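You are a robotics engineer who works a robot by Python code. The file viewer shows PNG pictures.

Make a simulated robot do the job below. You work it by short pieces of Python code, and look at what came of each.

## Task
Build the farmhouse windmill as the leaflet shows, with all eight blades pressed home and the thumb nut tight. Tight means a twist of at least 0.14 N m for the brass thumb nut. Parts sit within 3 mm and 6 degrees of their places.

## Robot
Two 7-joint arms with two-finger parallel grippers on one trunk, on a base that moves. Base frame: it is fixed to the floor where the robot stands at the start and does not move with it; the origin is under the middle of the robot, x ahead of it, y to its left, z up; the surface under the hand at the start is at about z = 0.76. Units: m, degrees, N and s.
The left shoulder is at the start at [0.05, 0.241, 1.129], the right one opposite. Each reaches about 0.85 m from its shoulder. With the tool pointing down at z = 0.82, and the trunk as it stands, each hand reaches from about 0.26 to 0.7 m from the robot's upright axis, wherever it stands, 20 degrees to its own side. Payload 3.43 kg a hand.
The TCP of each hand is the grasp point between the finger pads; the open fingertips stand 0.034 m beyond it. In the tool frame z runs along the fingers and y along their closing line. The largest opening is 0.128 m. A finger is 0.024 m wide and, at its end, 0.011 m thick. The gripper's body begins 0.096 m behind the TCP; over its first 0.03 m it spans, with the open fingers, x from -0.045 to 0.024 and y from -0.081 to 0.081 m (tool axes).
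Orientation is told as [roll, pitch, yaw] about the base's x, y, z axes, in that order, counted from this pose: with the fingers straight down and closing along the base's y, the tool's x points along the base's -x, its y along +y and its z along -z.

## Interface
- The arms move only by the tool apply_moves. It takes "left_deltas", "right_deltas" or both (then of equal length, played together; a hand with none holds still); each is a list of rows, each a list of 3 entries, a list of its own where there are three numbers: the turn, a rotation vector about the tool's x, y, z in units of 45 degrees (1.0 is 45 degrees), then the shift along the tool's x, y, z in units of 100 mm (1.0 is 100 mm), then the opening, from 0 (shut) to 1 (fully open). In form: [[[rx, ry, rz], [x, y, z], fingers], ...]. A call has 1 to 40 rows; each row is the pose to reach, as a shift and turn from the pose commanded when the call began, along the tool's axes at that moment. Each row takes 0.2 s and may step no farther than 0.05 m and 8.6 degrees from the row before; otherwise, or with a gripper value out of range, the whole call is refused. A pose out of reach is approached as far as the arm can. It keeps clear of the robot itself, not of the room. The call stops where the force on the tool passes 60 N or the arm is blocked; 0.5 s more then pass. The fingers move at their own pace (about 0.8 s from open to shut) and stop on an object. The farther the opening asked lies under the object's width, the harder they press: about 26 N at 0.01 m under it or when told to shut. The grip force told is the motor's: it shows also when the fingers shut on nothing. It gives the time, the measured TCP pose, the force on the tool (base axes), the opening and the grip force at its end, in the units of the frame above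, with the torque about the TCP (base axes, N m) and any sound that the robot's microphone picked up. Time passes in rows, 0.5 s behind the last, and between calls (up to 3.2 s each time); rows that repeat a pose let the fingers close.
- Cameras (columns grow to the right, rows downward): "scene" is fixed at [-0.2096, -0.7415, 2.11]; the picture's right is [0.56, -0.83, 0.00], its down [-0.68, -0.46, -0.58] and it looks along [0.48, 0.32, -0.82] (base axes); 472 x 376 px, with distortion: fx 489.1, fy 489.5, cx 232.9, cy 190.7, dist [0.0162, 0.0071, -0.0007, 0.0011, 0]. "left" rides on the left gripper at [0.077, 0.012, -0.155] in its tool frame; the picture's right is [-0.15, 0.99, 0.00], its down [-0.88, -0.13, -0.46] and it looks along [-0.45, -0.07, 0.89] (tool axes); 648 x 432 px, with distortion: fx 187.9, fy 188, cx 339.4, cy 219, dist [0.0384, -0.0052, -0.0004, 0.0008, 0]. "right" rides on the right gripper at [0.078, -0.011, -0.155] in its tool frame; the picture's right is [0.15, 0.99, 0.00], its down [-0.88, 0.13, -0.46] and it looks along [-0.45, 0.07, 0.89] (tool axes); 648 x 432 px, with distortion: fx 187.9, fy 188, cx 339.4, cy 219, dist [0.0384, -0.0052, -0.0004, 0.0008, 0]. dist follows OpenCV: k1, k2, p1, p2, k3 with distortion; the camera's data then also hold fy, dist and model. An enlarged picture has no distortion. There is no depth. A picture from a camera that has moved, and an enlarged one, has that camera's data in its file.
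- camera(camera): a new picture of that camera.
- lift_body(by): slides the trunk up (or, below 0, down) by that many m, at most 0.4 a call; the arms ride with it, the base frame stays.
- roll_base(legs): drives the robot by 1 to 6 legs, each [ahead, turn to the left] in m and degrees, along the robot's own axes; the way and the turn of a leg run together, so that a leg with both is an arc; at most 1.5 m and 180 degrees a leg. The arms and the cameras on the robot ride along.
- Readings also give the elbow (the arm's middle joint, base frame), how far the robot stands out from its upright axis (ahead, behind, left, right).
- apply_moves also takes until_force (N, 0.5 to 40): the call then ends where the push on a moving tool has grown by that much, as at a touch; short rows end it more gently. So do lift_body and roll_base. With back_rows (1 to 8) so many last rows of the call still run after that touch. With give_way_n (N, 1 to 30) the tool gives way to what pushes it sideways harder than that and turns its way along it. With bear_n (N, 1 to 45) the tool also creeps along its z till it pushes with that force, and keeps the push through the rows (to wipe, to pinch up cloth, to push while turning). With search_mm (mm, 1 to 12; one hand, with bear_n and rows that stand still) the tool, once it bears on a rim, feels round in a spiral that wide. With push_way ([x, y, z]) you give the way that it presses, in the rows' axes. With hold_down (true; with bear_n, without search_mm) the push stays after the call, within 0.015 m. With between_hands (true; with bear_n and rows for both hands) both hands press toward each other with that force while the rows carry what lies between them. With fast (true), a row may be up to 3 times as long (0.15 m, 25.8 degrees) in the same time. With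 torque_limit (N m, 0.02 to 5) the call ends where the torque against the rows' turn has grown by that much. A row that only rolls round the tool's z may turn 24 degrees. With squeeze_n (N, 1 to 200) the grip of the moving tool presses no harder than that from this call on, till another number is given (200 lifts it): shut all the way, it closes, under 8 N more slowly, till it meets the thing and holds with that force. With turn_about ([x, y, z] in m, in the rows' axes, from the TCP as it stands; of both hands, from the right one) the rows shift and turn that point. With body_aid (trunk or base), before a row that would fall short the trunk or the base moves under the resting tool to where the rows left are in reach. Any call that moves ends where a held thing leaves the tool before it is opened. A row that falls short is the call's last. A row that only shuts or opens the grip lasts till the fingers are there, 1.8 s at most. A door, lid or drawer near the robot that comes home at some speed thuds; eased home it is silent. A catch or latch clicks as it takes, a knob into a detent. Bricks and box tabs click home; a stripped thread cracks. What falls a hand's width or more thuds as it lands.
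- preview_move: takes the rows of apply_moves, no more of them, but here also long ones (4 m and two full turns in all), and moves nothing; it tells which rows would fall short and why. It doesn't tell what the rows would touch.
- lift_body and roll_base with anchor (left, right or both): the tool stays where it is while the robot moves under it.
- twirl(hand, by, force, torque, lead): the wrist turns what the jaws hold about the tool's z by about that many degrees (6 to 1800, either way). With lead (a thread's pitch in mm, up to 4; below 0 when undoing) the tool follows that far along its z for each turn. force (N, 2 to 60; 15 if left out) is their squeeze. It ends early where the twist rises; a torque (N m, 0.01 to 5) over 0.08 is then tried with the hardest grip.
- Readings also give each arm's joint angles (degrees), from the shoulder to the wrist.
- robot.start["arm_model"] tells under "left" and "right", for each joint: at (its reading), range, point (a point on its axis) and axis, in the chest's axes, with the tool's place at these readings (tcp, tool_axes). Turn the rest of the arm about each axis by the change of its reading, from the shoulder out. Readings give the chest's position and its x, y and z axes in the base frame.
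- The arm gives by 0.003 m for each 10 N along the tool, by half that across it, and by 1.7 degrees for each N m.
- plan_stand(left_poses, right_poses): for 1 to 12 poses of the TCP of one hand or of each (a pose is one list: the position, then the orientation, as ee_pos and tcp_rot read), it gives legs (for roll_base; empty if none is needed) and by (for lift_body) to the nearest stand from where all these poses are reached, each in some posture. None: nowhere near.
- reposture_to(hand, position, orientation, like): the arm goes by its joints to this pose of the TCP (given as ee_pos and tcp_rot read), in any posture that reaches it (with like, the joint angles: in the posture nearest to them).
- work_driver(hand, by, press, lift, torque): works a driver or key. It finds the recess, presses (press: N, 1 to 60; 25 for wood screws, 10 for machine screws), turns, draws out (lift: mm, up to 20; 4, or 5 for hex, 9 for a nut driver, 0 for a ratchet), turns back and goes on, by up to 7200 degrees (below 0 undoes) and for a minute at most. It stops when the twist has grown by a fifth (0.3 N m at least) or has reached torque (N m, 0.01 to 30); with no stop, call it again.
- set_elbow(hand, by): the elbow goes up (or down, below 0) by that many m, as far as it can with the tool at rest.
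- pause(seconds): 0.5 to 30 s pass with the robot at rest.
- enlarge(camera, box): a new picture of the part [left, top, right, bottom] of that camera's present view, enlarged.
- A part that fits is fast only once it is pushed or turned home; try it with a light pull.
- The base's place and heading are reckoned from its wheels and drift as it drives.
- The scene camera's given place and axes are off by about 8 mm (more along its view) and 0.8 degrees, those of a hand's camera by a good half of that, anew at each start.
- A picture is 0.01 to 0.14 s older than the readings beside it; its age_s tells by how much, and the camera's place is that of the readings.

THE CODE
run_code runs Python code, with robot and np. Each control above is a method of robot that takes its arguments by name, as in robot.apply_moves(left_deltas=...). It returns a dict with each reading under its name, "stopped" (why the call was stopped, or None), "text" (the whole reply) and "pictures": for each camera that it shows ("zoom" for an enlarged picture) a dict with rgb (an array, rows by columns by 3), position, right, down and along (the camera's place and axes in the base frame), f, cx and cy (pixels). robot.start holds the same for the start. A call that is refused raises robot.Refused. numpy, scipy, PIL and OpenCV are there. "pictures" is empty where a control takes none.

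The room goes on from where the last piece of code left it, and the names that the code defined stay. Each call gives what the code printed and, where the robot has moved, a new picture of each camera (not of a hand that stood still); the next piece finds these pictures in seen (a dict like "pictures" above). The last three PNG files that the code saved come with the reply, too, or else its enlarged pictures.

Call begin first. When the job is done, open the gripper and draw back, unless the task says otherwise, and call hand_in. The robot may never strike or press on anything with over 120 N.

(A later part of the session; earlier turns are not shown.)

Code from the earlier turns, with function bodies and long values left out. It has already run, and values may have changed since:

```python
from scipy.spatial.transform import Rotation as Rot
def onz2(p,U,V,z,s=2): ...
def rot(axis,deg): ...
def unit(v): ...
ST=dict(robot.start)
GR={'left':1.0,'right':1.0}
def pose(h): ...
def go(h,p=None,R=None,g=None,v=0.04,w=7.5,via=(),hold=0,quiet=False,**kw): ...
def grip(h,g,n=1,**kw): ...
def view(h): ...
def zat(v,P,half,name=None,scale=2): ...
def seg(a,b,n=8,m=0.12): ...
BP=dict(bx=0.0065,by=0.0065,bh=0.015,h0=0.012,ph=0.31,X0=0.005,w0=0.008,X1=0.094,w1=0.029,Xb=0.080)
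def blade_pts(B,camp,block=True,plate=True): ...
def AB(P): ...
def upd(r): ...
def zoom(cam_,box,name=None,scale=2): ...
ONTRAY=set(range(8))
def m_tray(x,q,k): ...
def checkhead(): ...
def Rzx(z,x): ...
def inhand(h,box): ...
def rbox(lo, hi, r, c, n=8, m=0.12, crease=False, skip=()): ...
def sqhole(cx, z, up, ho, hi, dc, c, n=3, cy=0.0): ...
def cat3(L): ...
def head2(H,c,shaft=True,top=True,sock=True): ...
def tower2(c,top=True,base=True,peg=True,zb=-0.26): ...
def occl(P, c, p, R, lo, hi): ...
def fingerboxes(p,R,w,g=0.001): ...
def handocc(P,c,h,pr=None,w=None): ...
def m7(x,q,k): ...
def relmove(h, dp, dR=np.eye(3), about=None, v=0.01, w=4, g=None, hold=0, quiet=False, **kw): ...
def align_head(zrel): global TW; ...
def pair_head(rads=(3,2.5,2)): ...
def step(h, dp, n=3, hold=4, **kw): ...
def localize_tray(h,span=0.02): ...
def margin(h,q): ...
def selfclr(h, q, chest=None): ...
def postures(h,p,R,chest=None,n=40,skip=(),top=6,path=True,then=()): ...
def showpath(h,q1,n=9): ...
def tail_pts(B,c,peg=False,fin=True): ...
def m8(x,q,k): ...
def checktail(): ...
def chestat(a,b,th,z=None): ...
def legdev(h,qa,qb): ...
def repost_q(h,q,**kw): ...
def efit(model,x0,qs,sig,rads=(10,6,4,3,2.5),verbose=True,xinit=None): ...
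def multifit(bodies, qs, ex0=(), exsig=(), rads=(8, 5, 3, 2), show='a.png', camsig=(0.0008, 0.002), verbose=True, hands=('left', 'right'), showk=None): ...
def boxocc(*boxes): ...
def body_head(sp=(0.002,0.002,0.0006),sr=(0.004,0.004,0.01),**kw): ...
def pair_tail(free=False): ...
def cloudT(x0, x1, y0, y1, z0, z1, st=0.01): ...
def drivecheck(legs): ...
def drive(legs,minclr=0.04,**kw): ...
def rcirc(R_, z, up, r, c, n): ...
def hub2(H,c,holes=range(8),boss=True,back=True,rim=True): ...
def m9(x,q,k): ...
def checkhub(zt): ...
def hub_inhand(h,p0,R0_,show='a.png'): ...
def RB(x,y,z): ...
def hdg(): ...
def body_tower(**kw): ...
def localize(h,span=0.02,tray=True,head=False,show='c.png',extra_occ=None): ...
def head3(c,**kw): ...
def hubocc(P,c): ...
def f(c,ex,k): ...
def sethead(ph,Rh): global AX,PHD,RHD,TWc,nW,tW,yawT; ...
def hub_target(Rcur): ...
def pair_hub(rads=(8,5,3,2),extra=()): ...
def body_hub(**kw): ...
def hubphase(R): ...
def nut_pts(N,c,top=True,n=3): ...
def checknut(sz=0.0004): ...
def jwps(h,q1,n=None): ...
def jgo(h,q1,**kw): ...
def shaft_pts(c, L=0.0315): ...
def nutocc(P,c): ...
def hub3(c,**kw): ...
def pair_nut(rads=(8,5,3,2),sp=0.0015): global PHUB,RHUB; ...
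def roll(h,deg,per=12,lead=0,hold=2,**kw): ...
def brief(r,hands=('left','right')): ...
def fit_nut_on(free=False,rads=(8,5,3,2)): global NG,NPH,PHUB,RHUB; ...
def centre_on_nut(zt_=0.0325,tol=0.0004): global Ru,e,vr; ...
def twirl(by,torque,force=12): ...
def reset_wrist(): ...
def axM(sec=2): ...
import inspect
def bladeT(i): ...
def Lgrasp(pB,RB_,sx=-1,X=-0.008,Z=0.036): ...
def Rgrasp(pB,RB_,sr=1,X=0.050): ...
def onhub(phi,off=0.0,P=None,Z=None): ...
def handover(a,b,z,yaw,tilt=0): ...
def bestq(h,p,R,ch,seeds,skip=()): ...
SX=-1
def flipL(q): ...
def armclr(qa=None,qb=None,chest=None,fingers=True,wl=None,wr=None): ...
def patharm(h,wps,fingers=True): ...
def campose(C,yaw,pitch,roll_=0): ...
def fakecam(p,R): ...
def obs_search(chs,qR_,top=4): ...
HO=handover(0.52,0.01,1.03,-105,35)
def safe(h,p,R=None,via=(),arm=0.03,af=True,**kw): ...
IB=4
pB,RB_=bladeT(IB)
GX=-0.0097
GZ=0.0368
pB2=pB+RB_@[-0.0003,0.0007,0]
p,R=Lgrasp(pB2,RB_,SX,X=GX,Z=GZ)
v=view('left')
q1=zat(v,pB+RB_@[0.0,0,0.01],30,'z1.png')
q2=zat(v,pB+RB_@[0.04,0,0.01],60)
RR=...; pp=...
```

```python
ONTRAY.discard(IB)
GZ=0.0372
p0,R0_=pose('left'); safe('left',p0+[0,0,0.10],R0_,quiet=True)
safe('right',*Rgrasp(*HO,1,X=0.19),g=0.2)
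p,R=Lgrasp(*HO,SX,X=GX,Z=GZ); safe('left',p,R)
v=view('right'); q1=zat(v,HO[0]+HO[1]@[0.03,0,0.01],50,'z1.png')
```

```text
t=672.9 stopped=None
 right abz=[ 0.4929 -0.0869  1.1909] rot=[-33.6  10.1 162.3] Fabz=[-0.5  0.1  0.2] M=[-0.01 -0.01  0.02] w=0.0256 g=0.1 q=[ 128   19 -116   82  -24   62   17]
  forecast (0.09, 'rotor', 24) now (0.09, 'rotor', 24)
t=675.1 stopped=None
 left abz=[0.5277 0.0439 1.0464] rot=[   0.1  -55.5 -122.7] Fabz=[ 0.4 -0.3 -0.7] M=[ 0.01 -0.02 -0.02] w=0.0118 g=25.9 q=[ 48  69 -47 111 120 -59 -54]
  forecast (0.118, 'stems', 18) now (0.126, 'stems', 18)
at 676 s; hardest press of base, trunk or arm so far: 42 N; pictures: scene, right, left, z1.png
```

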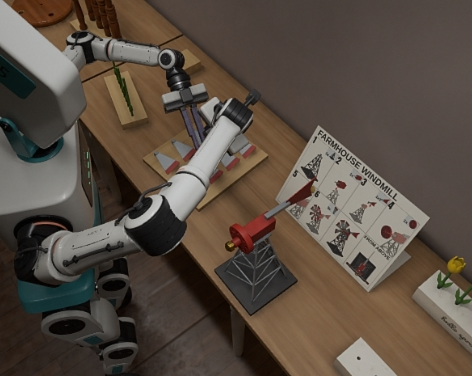

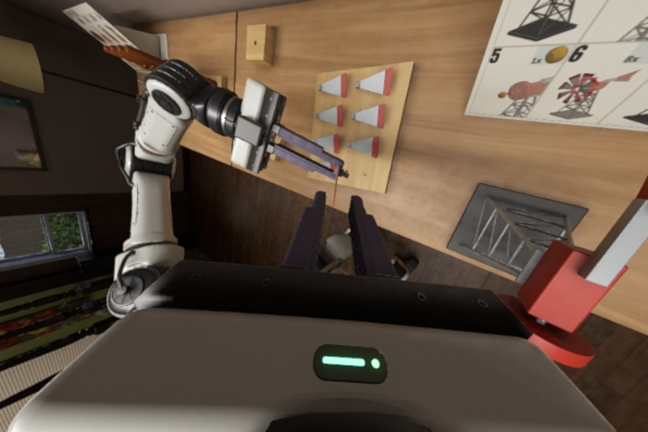

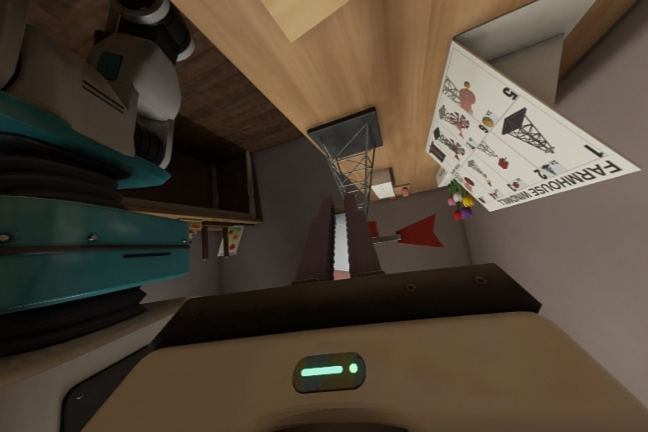

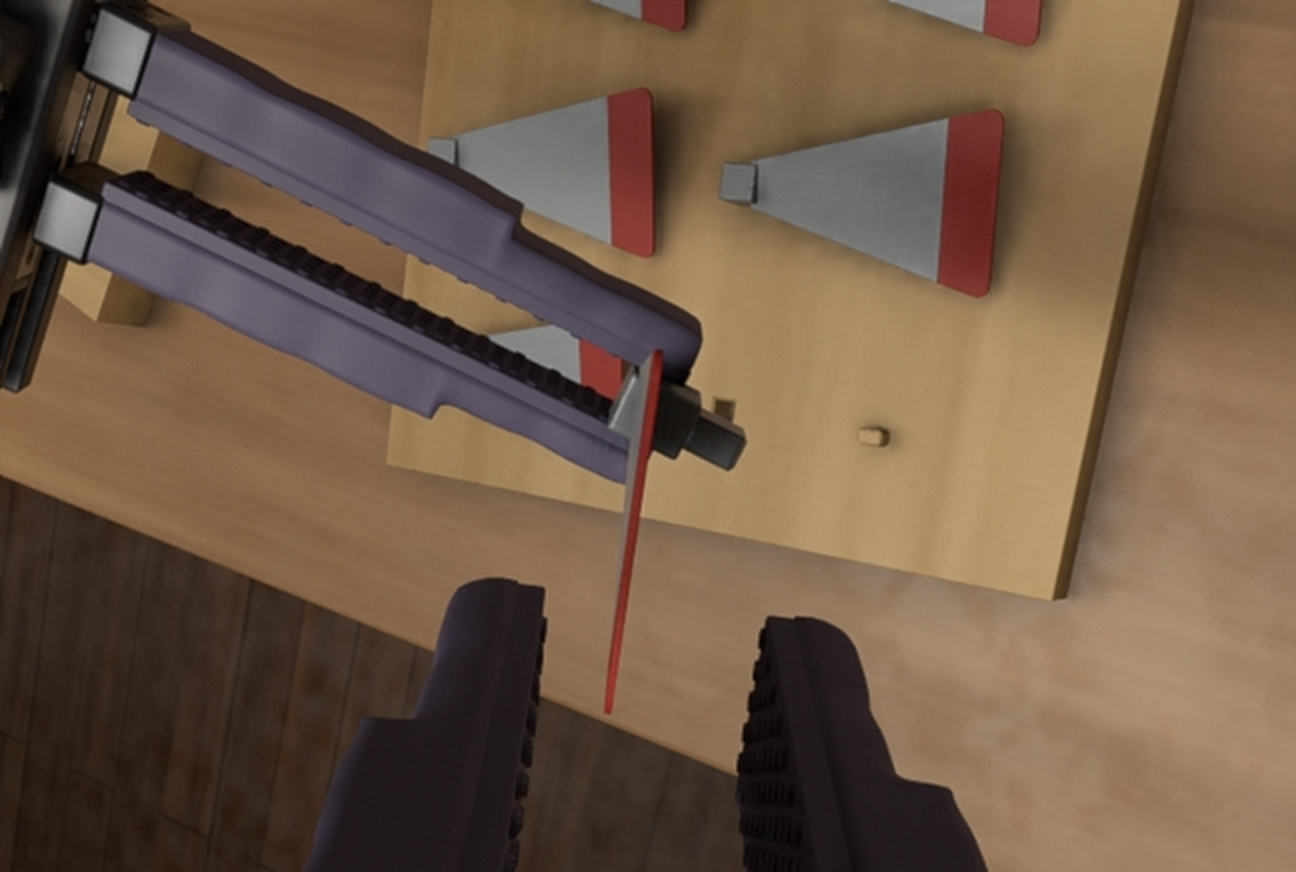

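```python
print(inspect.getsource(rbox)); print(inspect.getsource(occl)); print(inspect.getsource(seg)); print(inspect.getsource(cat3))
def snapocc(q):
    q['occ']={h:(pose(h),ST[h+'_gripper_width']) for h in ('left','right')}; return q
QS=[snapocc(q1)]
pB,RB_=HO
pR,RR0=Rgrasp(*HO,1,X=0.19)
# look from the peg side
R1=rot(RB_[:,1],22)@RR0; p1=pB+rot(RB_[:,1],22)@(RB_@[0.16,0,0.012])
print(AB(p1)); safe('right',p1,R1,g=0.8)
v=view('right'); QS.append(snapocc(zat(v,pB+RB_@[0.04,0,0.01],45,'z1.png'))); QS.append(snapocc(zat(v,pB,20,'z2.png')))
```

```text
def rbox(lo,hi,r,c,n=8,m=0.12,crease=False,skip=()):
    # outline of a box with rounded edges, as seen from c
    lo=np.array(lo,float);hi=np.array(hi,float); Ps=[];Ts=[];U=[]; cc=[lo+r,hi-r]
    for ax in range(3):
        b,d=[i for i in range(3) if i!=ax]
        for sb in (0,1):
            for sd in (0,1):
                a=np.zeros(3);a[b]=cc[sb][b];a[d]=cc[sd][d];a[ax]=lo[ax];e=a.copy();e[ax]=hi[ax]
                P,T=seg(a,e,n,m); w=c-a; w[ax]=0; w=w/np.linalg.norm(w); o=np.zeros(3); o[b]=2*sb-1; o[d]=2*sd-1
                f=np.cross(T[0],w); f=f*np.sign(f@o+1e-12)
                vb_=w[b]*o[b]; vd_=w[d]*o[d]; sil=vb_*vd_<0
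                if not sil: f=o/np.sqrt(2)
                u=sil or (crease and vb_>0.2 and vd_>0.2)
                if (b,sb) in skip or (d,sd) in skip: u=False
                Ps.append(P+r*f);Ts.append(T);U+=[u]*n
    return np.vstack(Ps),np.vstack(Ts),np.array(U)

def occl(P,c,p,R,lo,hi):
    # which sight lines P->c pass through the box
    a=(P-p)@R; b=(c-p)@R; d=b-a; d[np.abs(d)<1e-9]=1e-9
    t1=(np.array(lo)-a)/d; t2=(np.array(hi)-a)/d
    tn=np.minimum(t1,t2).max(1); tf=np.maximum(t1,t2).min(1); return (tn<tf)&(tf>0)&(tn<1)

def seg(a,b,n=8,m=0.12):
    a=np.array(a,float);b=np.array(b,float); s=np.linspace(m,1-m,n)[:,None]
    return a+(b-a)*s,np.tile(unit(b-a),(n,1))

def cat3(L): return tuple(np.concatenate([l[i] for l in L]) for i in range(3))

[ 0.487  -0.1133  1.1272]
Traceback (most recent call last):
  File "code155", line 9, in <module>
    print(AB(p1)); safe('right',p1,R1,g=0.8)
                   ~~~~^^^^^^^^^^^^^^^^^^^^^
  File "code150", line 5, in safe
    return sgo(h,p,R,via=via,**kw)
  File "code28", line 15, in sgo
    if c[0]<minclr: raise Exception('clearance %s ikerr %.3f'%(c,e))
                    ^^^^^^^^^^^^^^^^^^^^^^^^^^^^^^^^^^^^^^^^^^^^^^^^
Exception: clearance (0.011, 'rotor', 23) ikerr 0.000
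at 676 s; hardest press of base, trunk or arm so far: 42 N; pictures: none, as the robot has not moved
```

```python
def blade_from_left(p=None,R=None):
    if p is None: p,R=pose('left')
    t,Rg=Lgrasp(np.zeros(3),np.eye(3),SX,X=GX,Z=GZ); Rb=R@Rg.T; return p-Rb@t,Rb
def toframe(q,pF,RF):
    q=dict(q); q['position']=RF.T@(q['position']-pF)
    for k in ('right','down','along'): q[k]=RF.T@q[k]
    if 'occ' in q: q['occ']={h:((RF.T@(a[0][0]-pF),RF.T@a[0][1]),a[1]) for h,a in q['occ'].items()}
    return q
QB=[]; q=toframe(QS[0],*blade_from_left()); q['id']=0; QB.append(q)
grip('right',0.9,1)
for k,(ay,ax_) in enumerate([(-35,0),(-30,-35),(25,0)]):
    Rn=RB_@rot([0,1,0],ay)@rot([1,0,0],ax_); pn=pB+RB_@[0.02,0,0]+0.01*RR0[:,0]
    try: safe('left',*Lgrasp(pn,Rn,SX,X=GX,Z=GZ),quiet=True)
    except Exception as e: print(k,e); continue
    v=view('right'); pb,Rb=blade_from_left()
    q=snapocc(zat(v,pb+Rb@[0.035,0,0.006],36,'z%d.png'%(k+1))); q=toframe(q,pb,Rb); q['id']=k+1; QB.append(q)
```

```text
t=676.7 stopped=None
 right abz=[ 0.4929 -0.0866  1.1907] rot=[-33.6  10.1 162.3] Fabz=[0.3 0.6 0.3] M=[-0.01  0.02 -0.02] w=0.1158 g=0.1 q=[ 128   18 -116   82  -24   63   17]
at 683 s; hardest press of base, trunk or arm so far: 42 N; pictures: scene, right, left, z1.png, z2.png, z3.png
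```

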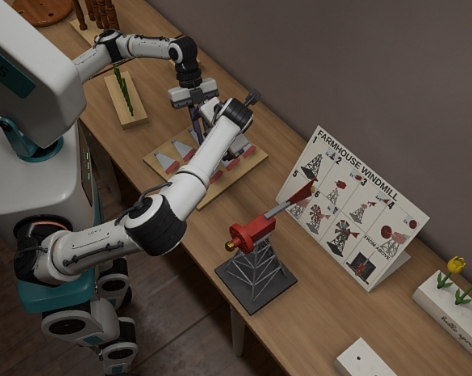

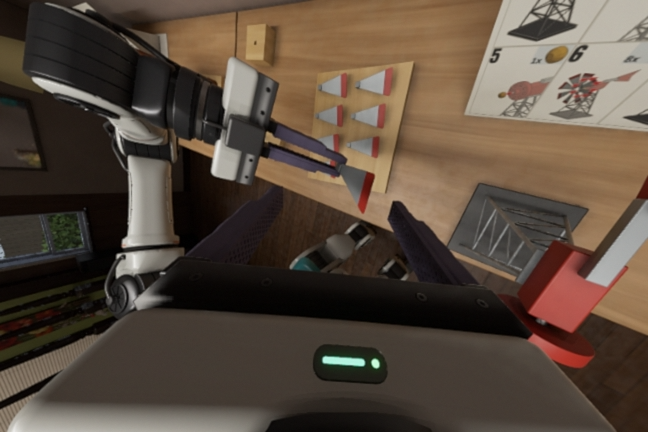

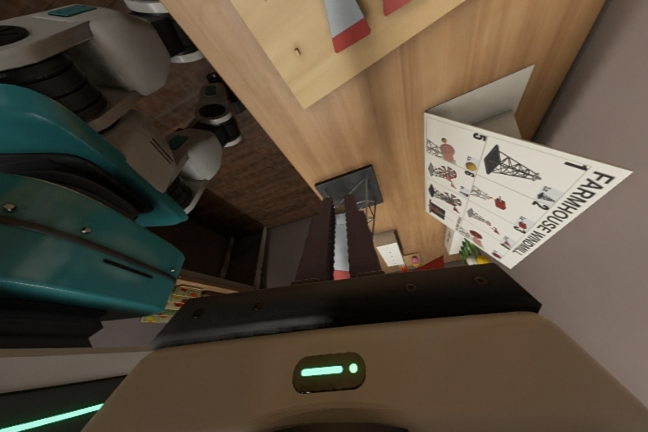

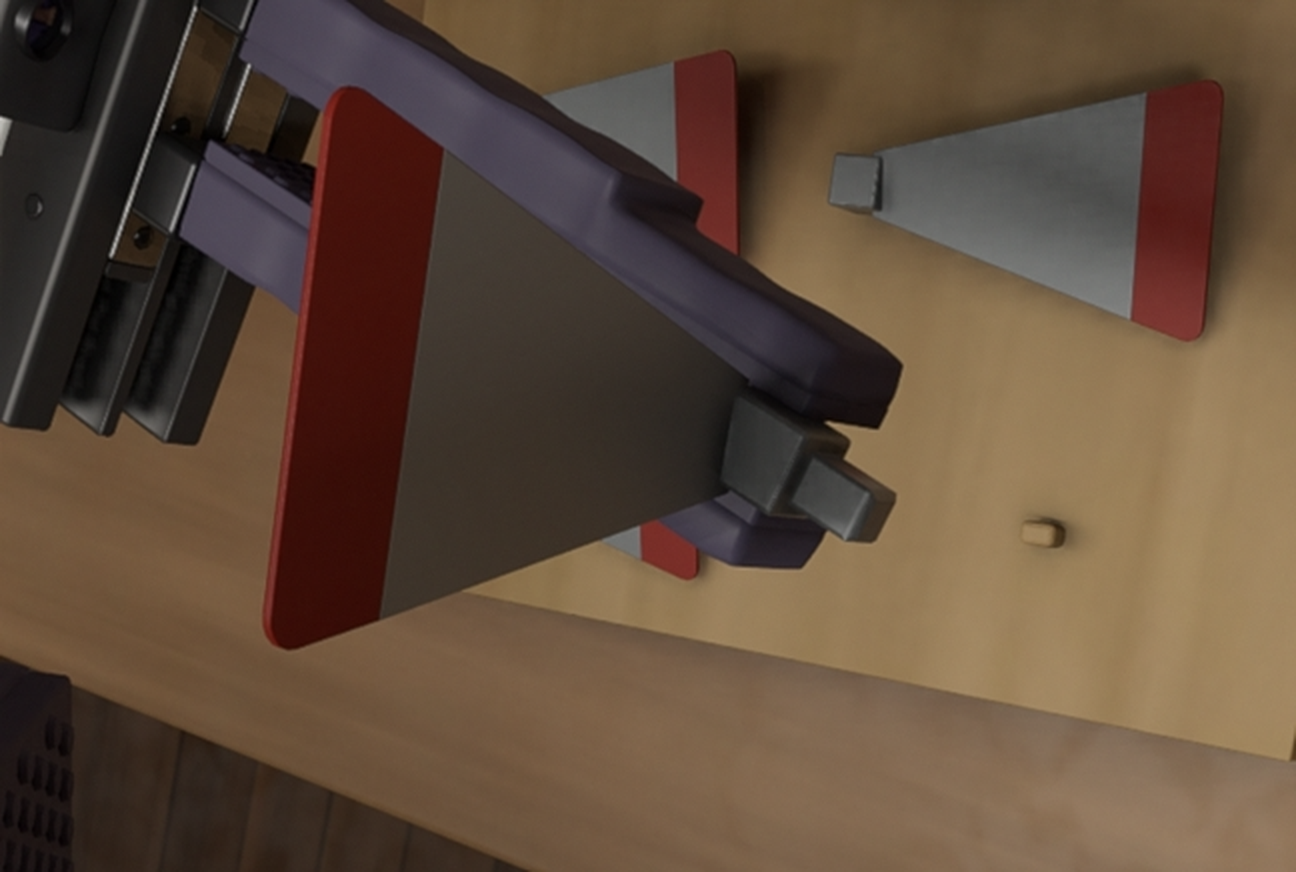

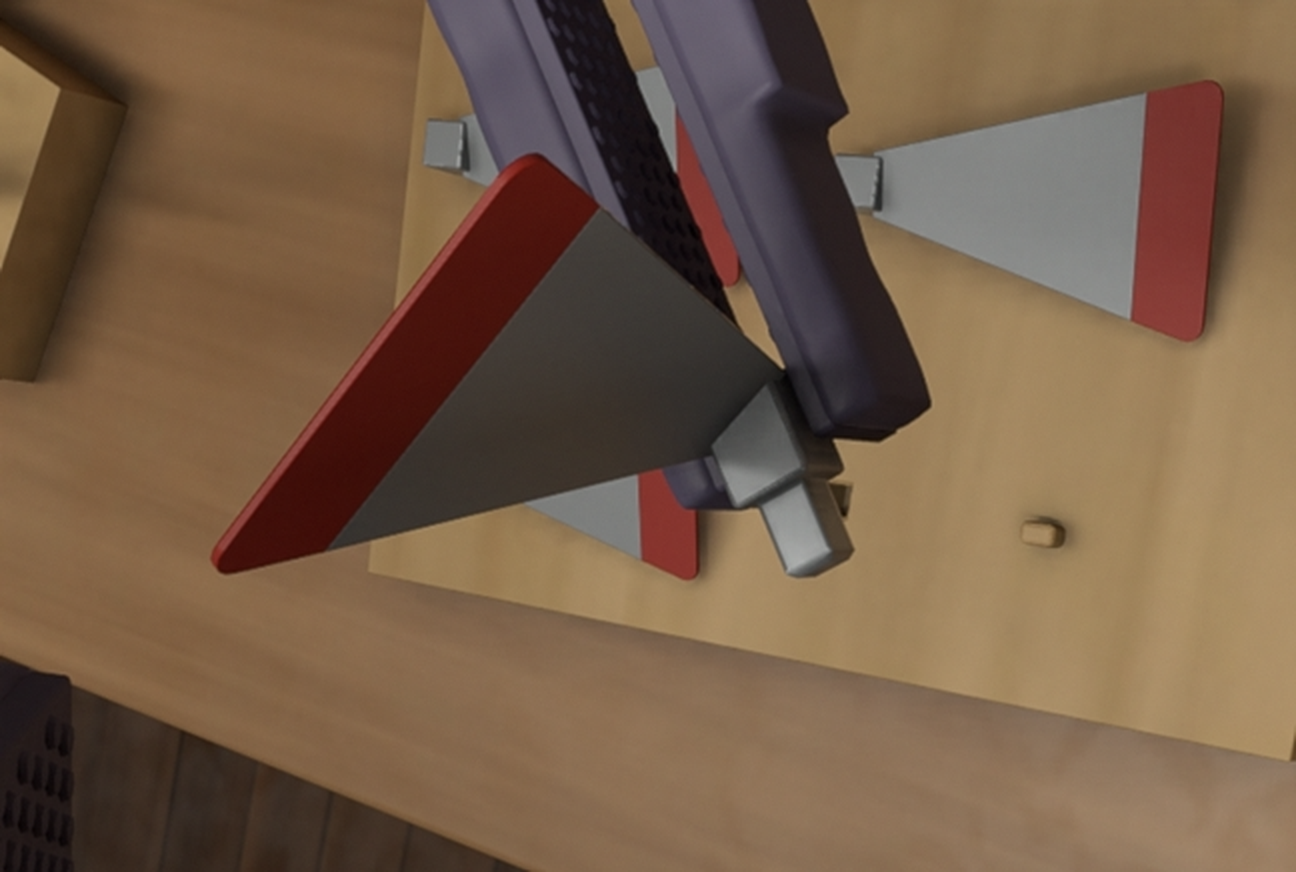

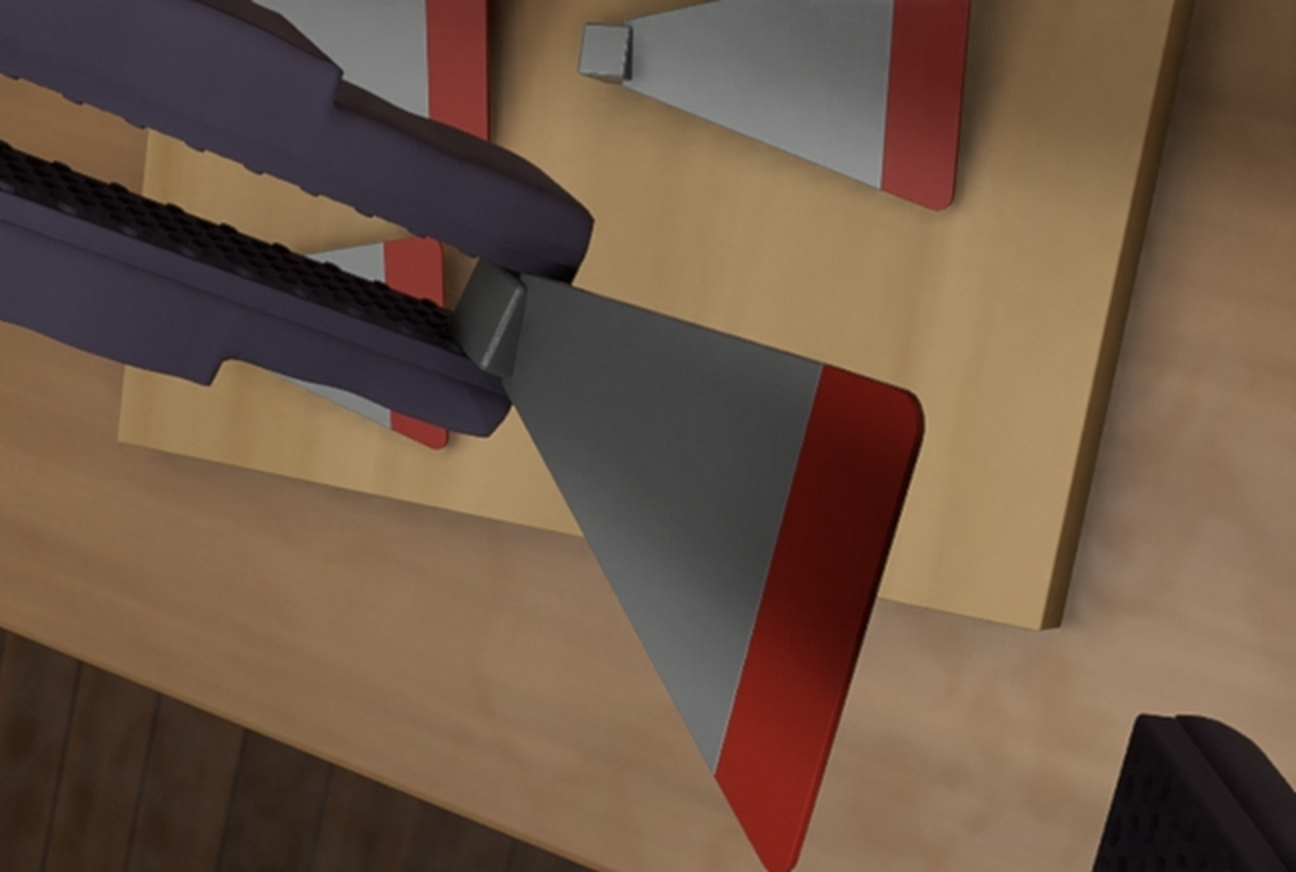

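```python
B2=dict(bx=0.007,by=0.006,bh=0.016,h0=0.0115,ph=np.radians(18),w0=0.008,X1=0.097,w1=0.031,Xb=0.078,tp=0.0012,pw=0.004,pl=0.013,px=0.0)
BX0=0.004
def plateocc(B,P,c,g=0.0005):
    n=np.array([0,-np.sin(B['ph']),np.cos(B['ph'])]); u=np.array([0,np.cos(B['ph']),np.sin(B['ph'])]); o=np.array([0,0,B['h0']])
    d=c-P; t=((o-P)@n)/(d@n); X=P+d*t[:,None]-o
    w=B['w0']+(B['w1']-B['w0'])*(X[:,0]-BX0)/(B['X1']-BX0)
    return (t>0)&(t<1)&(X[:,0]>BX0-g)&(X[:,0]<B['X1']+g)&(np.abs(X@u)<w+g)
def blade2(c,B=None,peg=True,block=True,plate=True,crease=False):
    B=B2 if B is None else B
    n=np.array([0,-np.sin(B['ph']),np.cos(B['ph'])]); u=np.array([0,np.cos(B['ph']),np.sin(B['ph'])]); o=np.array([0,0,B['h0']]); ex=np.array([1.,0,0])
    def pp(X,s): return o+ex*X+u*s*(B['w0']+(B['w1']-B['w0'])*(X-BX0)/(B['X1']-BX0))
    sn=np.sign((c-o)@n); L=[]
    for a,b,out,k,m in ((pp(BX0,1),pp(B['X1'],1),u-0.247*ex,24,0.06),(pp(BX0,-1),pp(B['X1'],-1),-u-0.247*ex,24,0.06),(pp(B['X1'],1),pp(B['X1'],-1),ex,14,0.1)):
        P,T=seg(a,b,k,m); s=-sn if (c-a)@out>0 else sn
        L.append((P+s*n*B['tp']/2*0.8,T,np.full(k,plate)))
    P,T=seg(pp(B['Xb'],1),pp(B['Xb'],-1),14,0.08); L.append((P+sn*n*B['tp']/2,T,np.full(14,plate and abs(unit(c-P[7])@n)>0.15)))
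    P,T,U=cat3(L); lo=np.array([-B['bx'],-B['by'],0]); hi=np.array([B['bx'],B['by'],B['bh']])
    plo=np.array([B['px']-B['pw'],-B['pw'],-B['pl']]); phi_=np.array([B['px']+B['pw'],B['pw'],0.0])
    I=(np.zeros(3),np.eye(3))
    U&=~occl(P,c,*I,lo-0.0005,hi+0.0005)&~occl(P,c,*I,plo-0.0005,phi_+0.0005)
    Pb,Tb,Ub=rbox(lo,hi,0.0008,c,n=6,crease=crease); Ub&=~plateocc(B,Pb,c)&~occl(Pb,c,*I,plo-0.0005,phi_+0.0005)&block
    Pp,Tp,Up=rbox(plo,phi_,0.0008,c,n=6,m=0.15,crease=crease,skip=((2,1),)); Up&=~plateocc(B,Pp,c)&~occl(Pp,c,*I,lo-0.0005,hi+0.0005)&peg
    return cat3([(P,T,U),(Pb,Tb,Ub),(Pp,Tp,Up)])
def bladeocc(P,c):
    I=(np.zeros(3),np.eye(3)); B=B2
    return plateocc(B,P,c,0.001)|occl(P,c,*I,[-0.0078,-0.0068,-0.0005],[0.0078,0.0068,0.0168])|occl(P,c,*I,[-0.0047,-0.0047,-B['pl']-0.0007],[0.0047,0.0047,0])
KB=['bx','by','bh','h0','ph','w0','X1','w1','Xb','pw','pl','px']; SB=[3e-4,2e-4,5e-4,1e-3,0.02,5e-4,1e-3,1e-3,1e-3,3e-4,2e-3,5e-4]
def fB(c,ex,k): return blade2(c,dict(B2,**dict(zip(KB,ex))))
for q in QB[1:]:
    (r_,),_=multifit([dict(p=np.zeros(3),R=np.eye(3),sp=0.003,sr=0.02,f=lambda c,ex,k:blade2(c))],[q],rads=(16,10,6,4,3),show=None); print(r_[0]*1000,np.degrees(Rot.from_matrix(r_[1]).as_rotvec()))
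    q['pre']=r_
QB2=[toframe(q,*q['pre']) for q in QB[1:]]
(r_,),ex=multifit([dict(p=np.zeros(3),R=np.eye(3),sp=0.002,sr=0.02,f=fB)],QB2,ex0=[B2[k] for k in KB],exsig=SB,rads=(6,4,3,2),camsig=(0.002,0.015))
print(dict(zip(KB,np.round(ex*1000,2))),np.degrees(ex[4])); print(np.round(multifit.sd[6:18]*1000,2))
```

```text
fit ['110/110 med0.20 in95']
[-0.1009 -0.1599 -0.0774] [-0.1405  0.1575 -0.3531]
fit ['98/108 med0.37 in86']
[-5.1549 -1.6514  0.4553] [-0.0236  0.5508 -0.2134]
fit ['84/84 med0.17 in80']
[ 0.6414 -0.9665 -0.2455] [-0.3453 -0.5148 -0.0396]
fit ['110/110 med0.15 in102', '90/104 med0.14 in85', '84/84 med0.11 in84']
{'bx': np.float64(7.08), 'by': np.float64(6.21), 'bh': np.float64(16.3), 'h0': np.float64(12.08), 'ph': np.float64(302.94), 'w0': np.float64(8.18), 'X1': np.float64(96.71), 'w1': np.float64(30.97), 'Xb': np.float64(77.77), 'pw': np.float64(3.94), 'pl': np.float64(11.98), 'px': np.float64(0.19)} 17.357264916393255
[0.23 0.09 0.31 0.17 5.51 0.09 0.54 0.13 0.46 0.04 0.16 0.32]
at 683 s; hardest press of base, trunk or arm so far: 42 N; pictures: a.png
```

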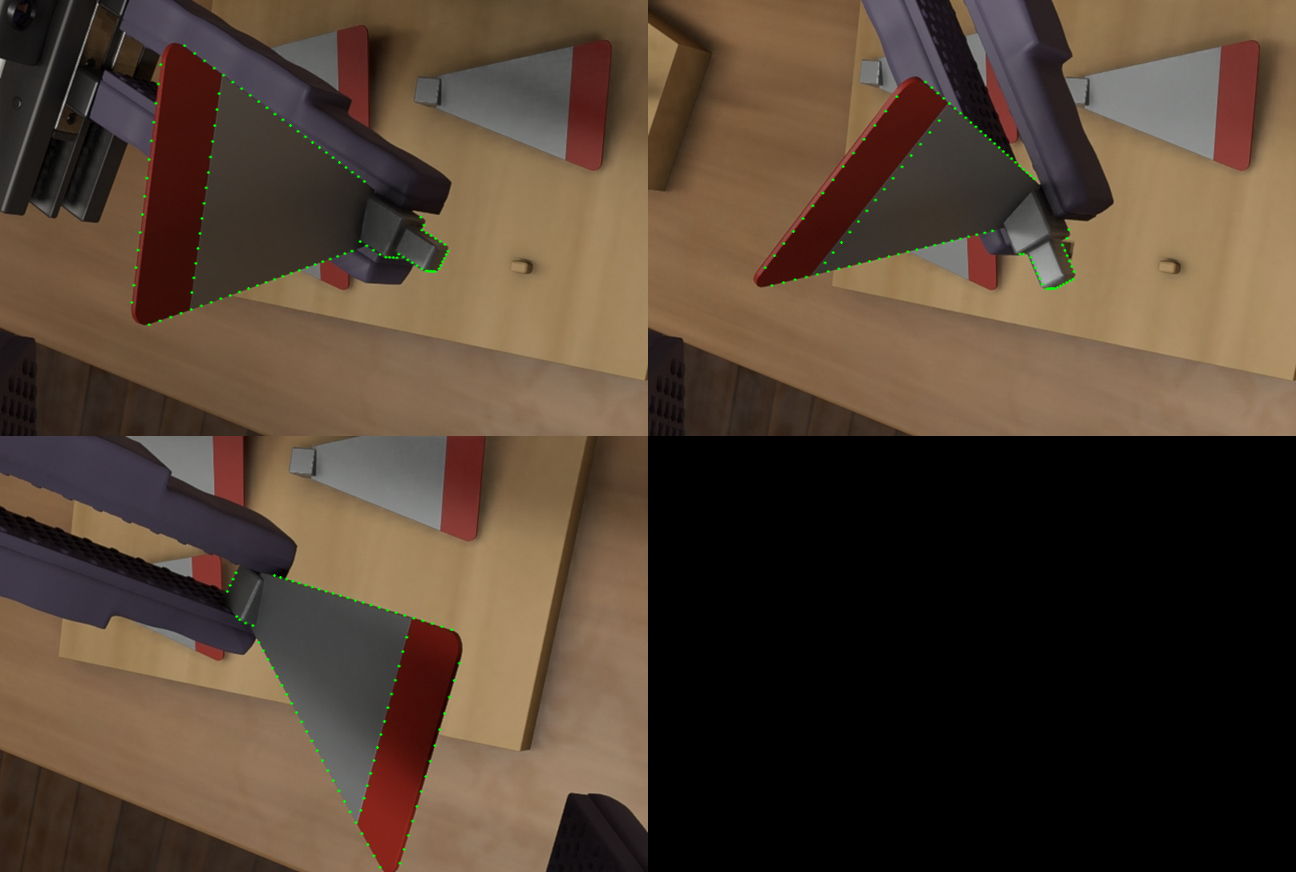

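```python
B2.update(h0=0.012,pl=0.012,tp=0.0015,w0=0.0081,Xb=0.0778)
for q in QB:
    (r_,),_=multifit([dict(p=np.zeros(3),R=np.eye(3),sp=0.0008,sr=0.008,f=lambda c,ex,k:blade2(c))],[q],rads=(9,6,4,3),show=None); print(r_[0]*1000,np.degrees(Rot.from_matrix(r_[1]).as_rotvec()))
    q['pre']=r_
QB2=[toframe(q,*q['pre']) for q in QB[1:]+QB[:1]]
KB=['bx','by','bh','h0','ph','w0','X1','w1','Xb','pw','pl','px','tp']; SB=[3e-4,2e-4,5e-4,1e-3,0.02,5e-4,1e-3,1e-3,1e-3,3e-4,2e-3,5e-4,5e-4]
(r_,),ex=multifit([dict(p=np.zeros(3),R=np.eye(3),sp=0.002,sr=0.02,f=fB)],QB2,ex0=[B2[k] for k in KB],exsig=SB,rads=(5,4,3,2),camsig=(0.002,0.015))
print({k:round(float(e)*1000,2) for k,e in zip(KB,ex)},np.degrees(ex[4])); print(np.round(multifit.sd[6:19]*1000,2))
```

```text
fit ['103/108 med0.34 in83']
[-0.7655  0.0634 -0.6674] [-0.3139  0.2252 -0.8375]
fit ['110/110 med0.26 in94']
[-0.2325 -0.2347 -0.0872] [ 0.3195  0.3581 -0.2156]
fit ['108/108 med0.27 in92']
[-0.9391  0.0297 -1.191 ] [ 0.0192  0.2767 -0.408 ]
fit ['84/84 med0.26 in69']
[-0.2622 -0.9715 -0.9417] [ 0.0431 -0.2039 -0.1333]
fit ['110/110 med0.12 in103', '108/108 med0.10 in101', '83/83 med0.13 in83', '104/107 med0.24 in95']
{'bx': 6.98, 'by': 6.24, 'bh': 15.81, 'h0': 11.9, 'ph': 311.55, 'w0': 8.03, 'X1': 97.04, 'w1': 30.99, 'Xb': 78.18, 'pw': 3.94, 'pl': 11.74, 'px': -0.02, 'tp': 1.25} 17.85072682051816
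[0.19 0.08 0.19 0.12 4.68 0.08 0.53 0.13 0.45 0.04 0.12 0.25 0.13]
at 683 s; hardest press of base, trunk or arm so far: 42 N; pictures: a.png
```

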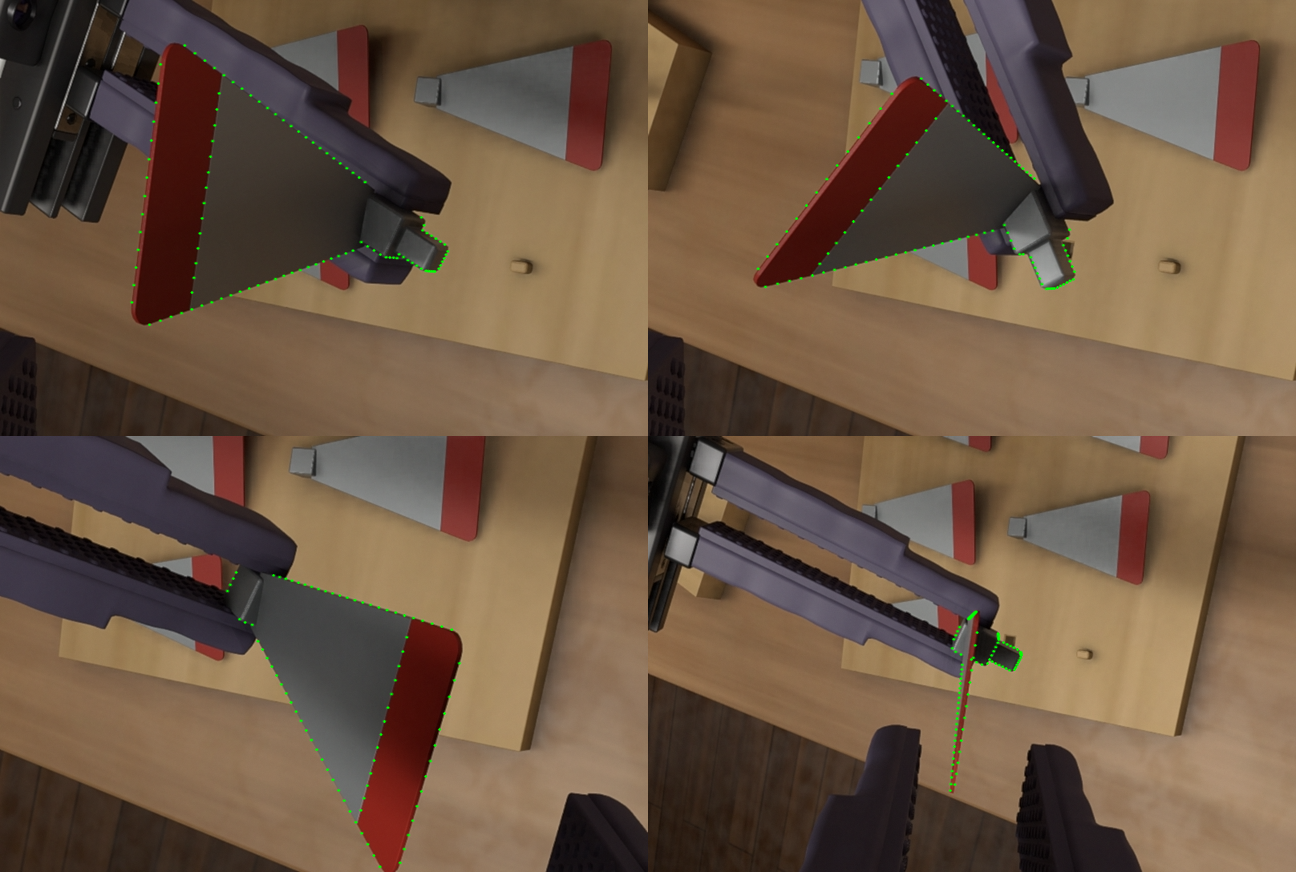

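```python
B2.update(bx=0.007,by=0.00615,bh=0.0159,h0=0.012,ph=np.radians(18),w0=0.008,X1=0.097,w1=0.031,Xb=0.078,pw=0.00397,pl=0.0119,px=0.0,tp=0.0013)
RX=0.051
def body_blade(p,R,sp=0.0015,sr=0.01,**kw): return dict(p=p,R=R,sp=sp,sr=sr,f=lambda c,ex,k:blade2(c,**kw),occ=bladeocc)
def dpose(pa,Ra,pb,Rb): return np.round(Ra.T@(pb-pa)*1000,2),np.round(np.degrees(Rot.from_matrix(Ra.T@Rb).as_rotvec()),2)
safe('left',*Lgrasp(*HO,SX,X=GX,Z=GZ),quiet=True)
pb,Rb=blade_from_left(); print(dpose(*HO,pb,Rb))
safe('right',*Rgrasp(pb,Rb,1,X=0.145),g=0.2,quiet=True)
v=view('right'); q=zat(v,pb+Rb@[0.035,0,0.006],40,'z1.png')
(r_,),_=multifit([body_blade(pb,Rb,sp=0.001,sr=0.008)],[q],rads=(9,6,4,3,2)); print(dpose(pb,Rb,*r_))
print('right tool off',dpose(*Rgrasp(*r_,1,X=0.145),v['pa'],v['Ra']))
```

```text
(array([0.81, 0.8 , 0.42]), array([0.33, 0.  , 0.23]))
fit ['104/106 med0.16 in96']
(array([-0.76, -0.16, -0.29]), array([-0.14,  0.43, -0.01]))
right tool off (array([ 2.37, -2.38, -0.55]), array([-0.14, -0.17, -0.21]))
at 686 s; hardest press of base, trunk or arm so far: 42 N; pictures: scene, right, left, z1.png, a.png
```

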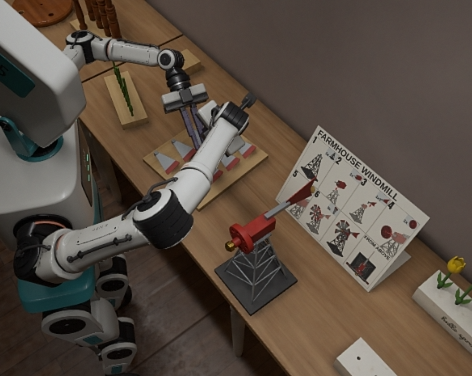

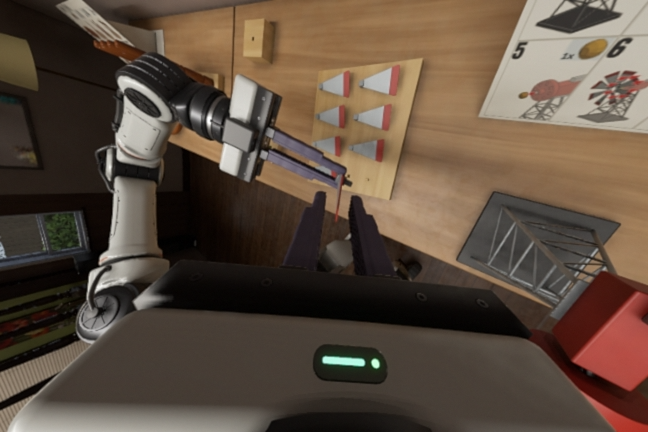

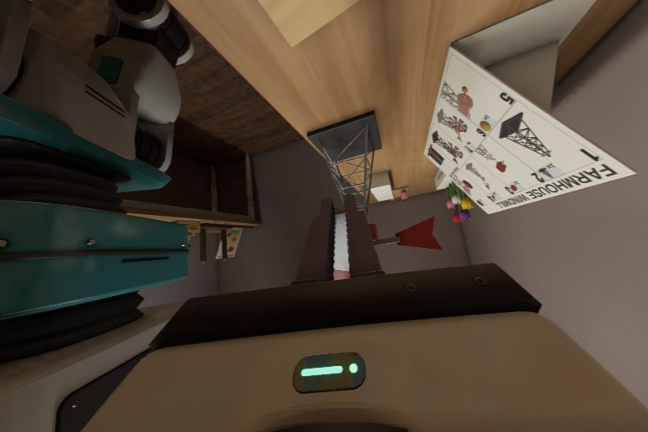

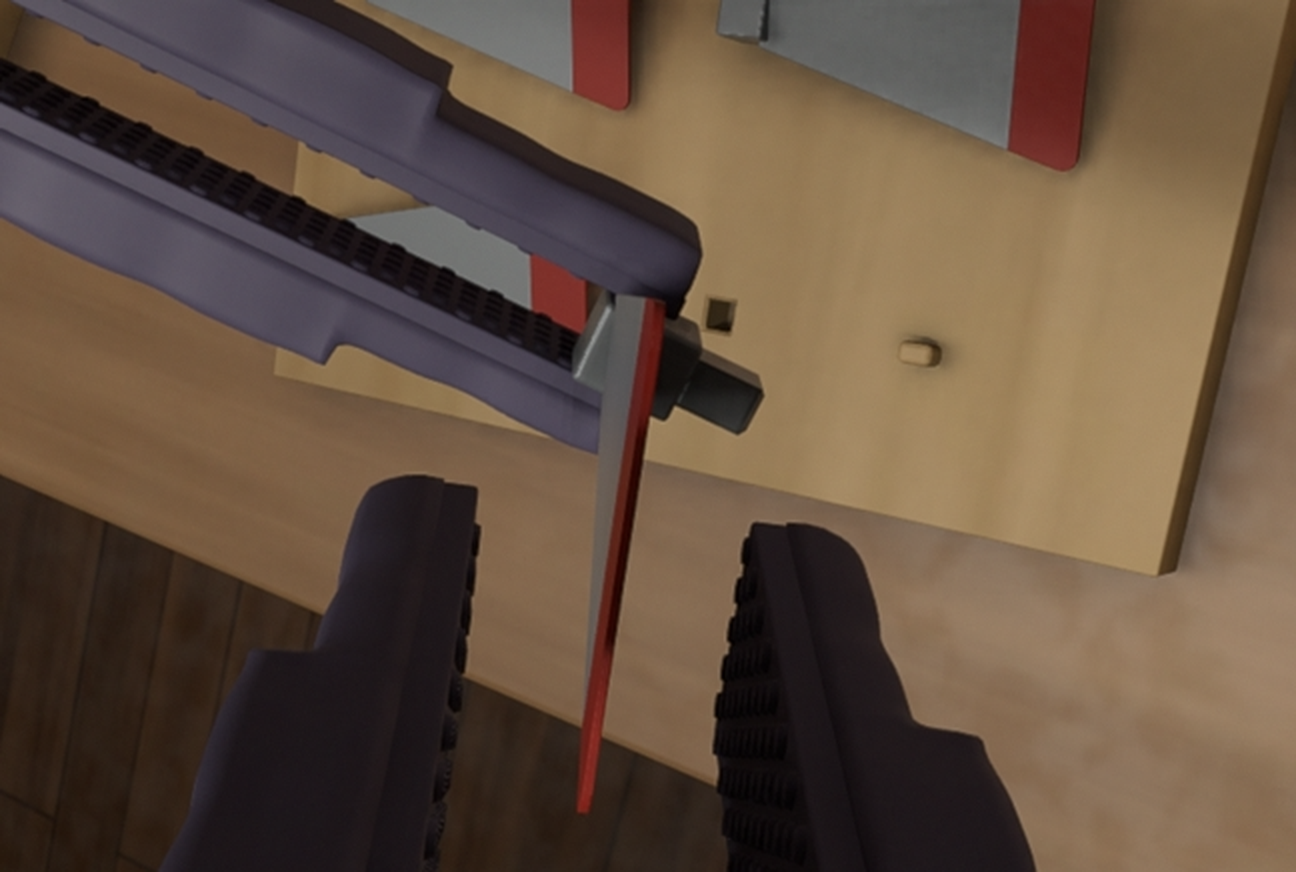

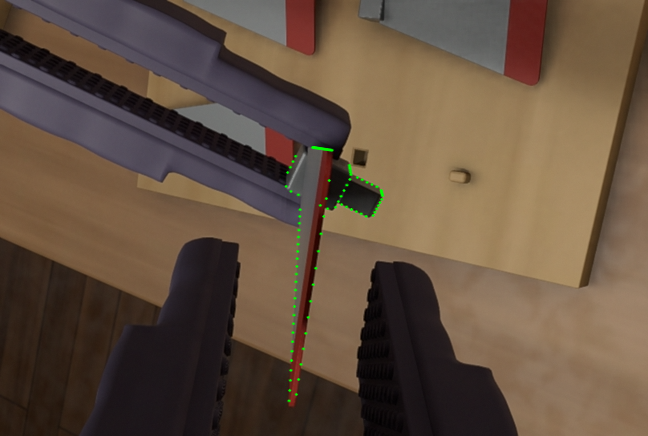

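```python
def nudge(h,pa,Ra,pt,Rt,n=2,hold=0,g=None,**kw):
    # step of the commanded pose by the difference between a measured pose and the wanted one
    rv=Rot.from_matrix(Ra.T@Rt).as_rotvec(); dt=Ra.T@(pt-pa); g=GR[h] if g is None else g
    rows=[[list(np.degrees(rv)/45*(i+1)/n),list(dt/0.1*(i+1)/n),float(g)] for i in range(n)]; rows+=[rows[-1]]*hold
    r=upd(robot.apply_moves(**{h+'_deltas':rows},**kw)); GR[h]=g; return r
pbl,Rbl=r_
r=nudge('right',v['pa'],v['Ra'],*Rgrasp(pbl,Rbl,1,X=RX+0.008),n=6); brief(r,('right',))
v=view('right'); q=zat(v,pbl+Rbl@[0.025,0,0.006],45)
(r_,),_=multifit([body_blade(pbl,Rbl,sp=0.001,sr=0.005)],[q],rads=(9,6,4,3,2)); print(dpose(pbl,Rbl,*r_))
print('right tool off',dpose(*Rgrasp(*r_,1,X=RX),v['pa'],v['Ra']))
r=nudge('right',v['pa'],v['Ra'],*Rgrasp(*r_,1,X=RX),n=3,g=0.12); brief(r,('right',))
pbl,Rbl=r_
v=view('right'); q=zat(v,pbl+Rbl@[0.025,0,0.006],45,'z1.png')
(r_,),_=multifit([body_blade(pbl,Rbl,sp=0.001,sr=0.005)],[q],rads=(6,4,3,2)); print(dpose(pbl,Rbl,*r_))
print('right tool off',dpose(*Rgrasp(*r_,1,X=RX),v['pa'],v['Ra']))
```

```text
t=687.6 stopped=None
 right abz=[ 0.5134 -0.0145  1.0839] rot=[-33.9  10.2 162.8] Fabz=[ 0.1  0.3 -0.2] M=[-0.01 -0.    0.02] w=0.0255 g=0.1 q=[ 118    8 -119   84  -29   46   19]
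fit ['74/85 med0.19 in69']
(array([-0.21, -0.08,  0.01]), array([-0.17, -0.08,  0.05]))
right tool off (array([-0.99,  0.96, -8.06]), array([-0.06, -0.11, -0.38]))
t=689.1 stopped=None
 right abz=[ 0.5146 -0.0091  1.0811] rot=[-33.9  10.2 162.2] Fabz=[0.3 1.1 0. ] M=[ 0.03 -0.01 -0.01] w=0.0154 g=0.1 q=[ 118    8 -119   84  -30   45   20]
fit ['55/68 med0.14 in54']
(array([ 0.77, -1.03,  0.39]), array([-0.07, -0.02, -0.1 ]))
right tool off (array([ 0.33, -1.17, -0.31]), array([-0.11,  0.1 , -0.02]))
at 690 s; hardest press of base, trunk or arm so far: 42 N; pictures: scene, right, z1.png, a.png
```

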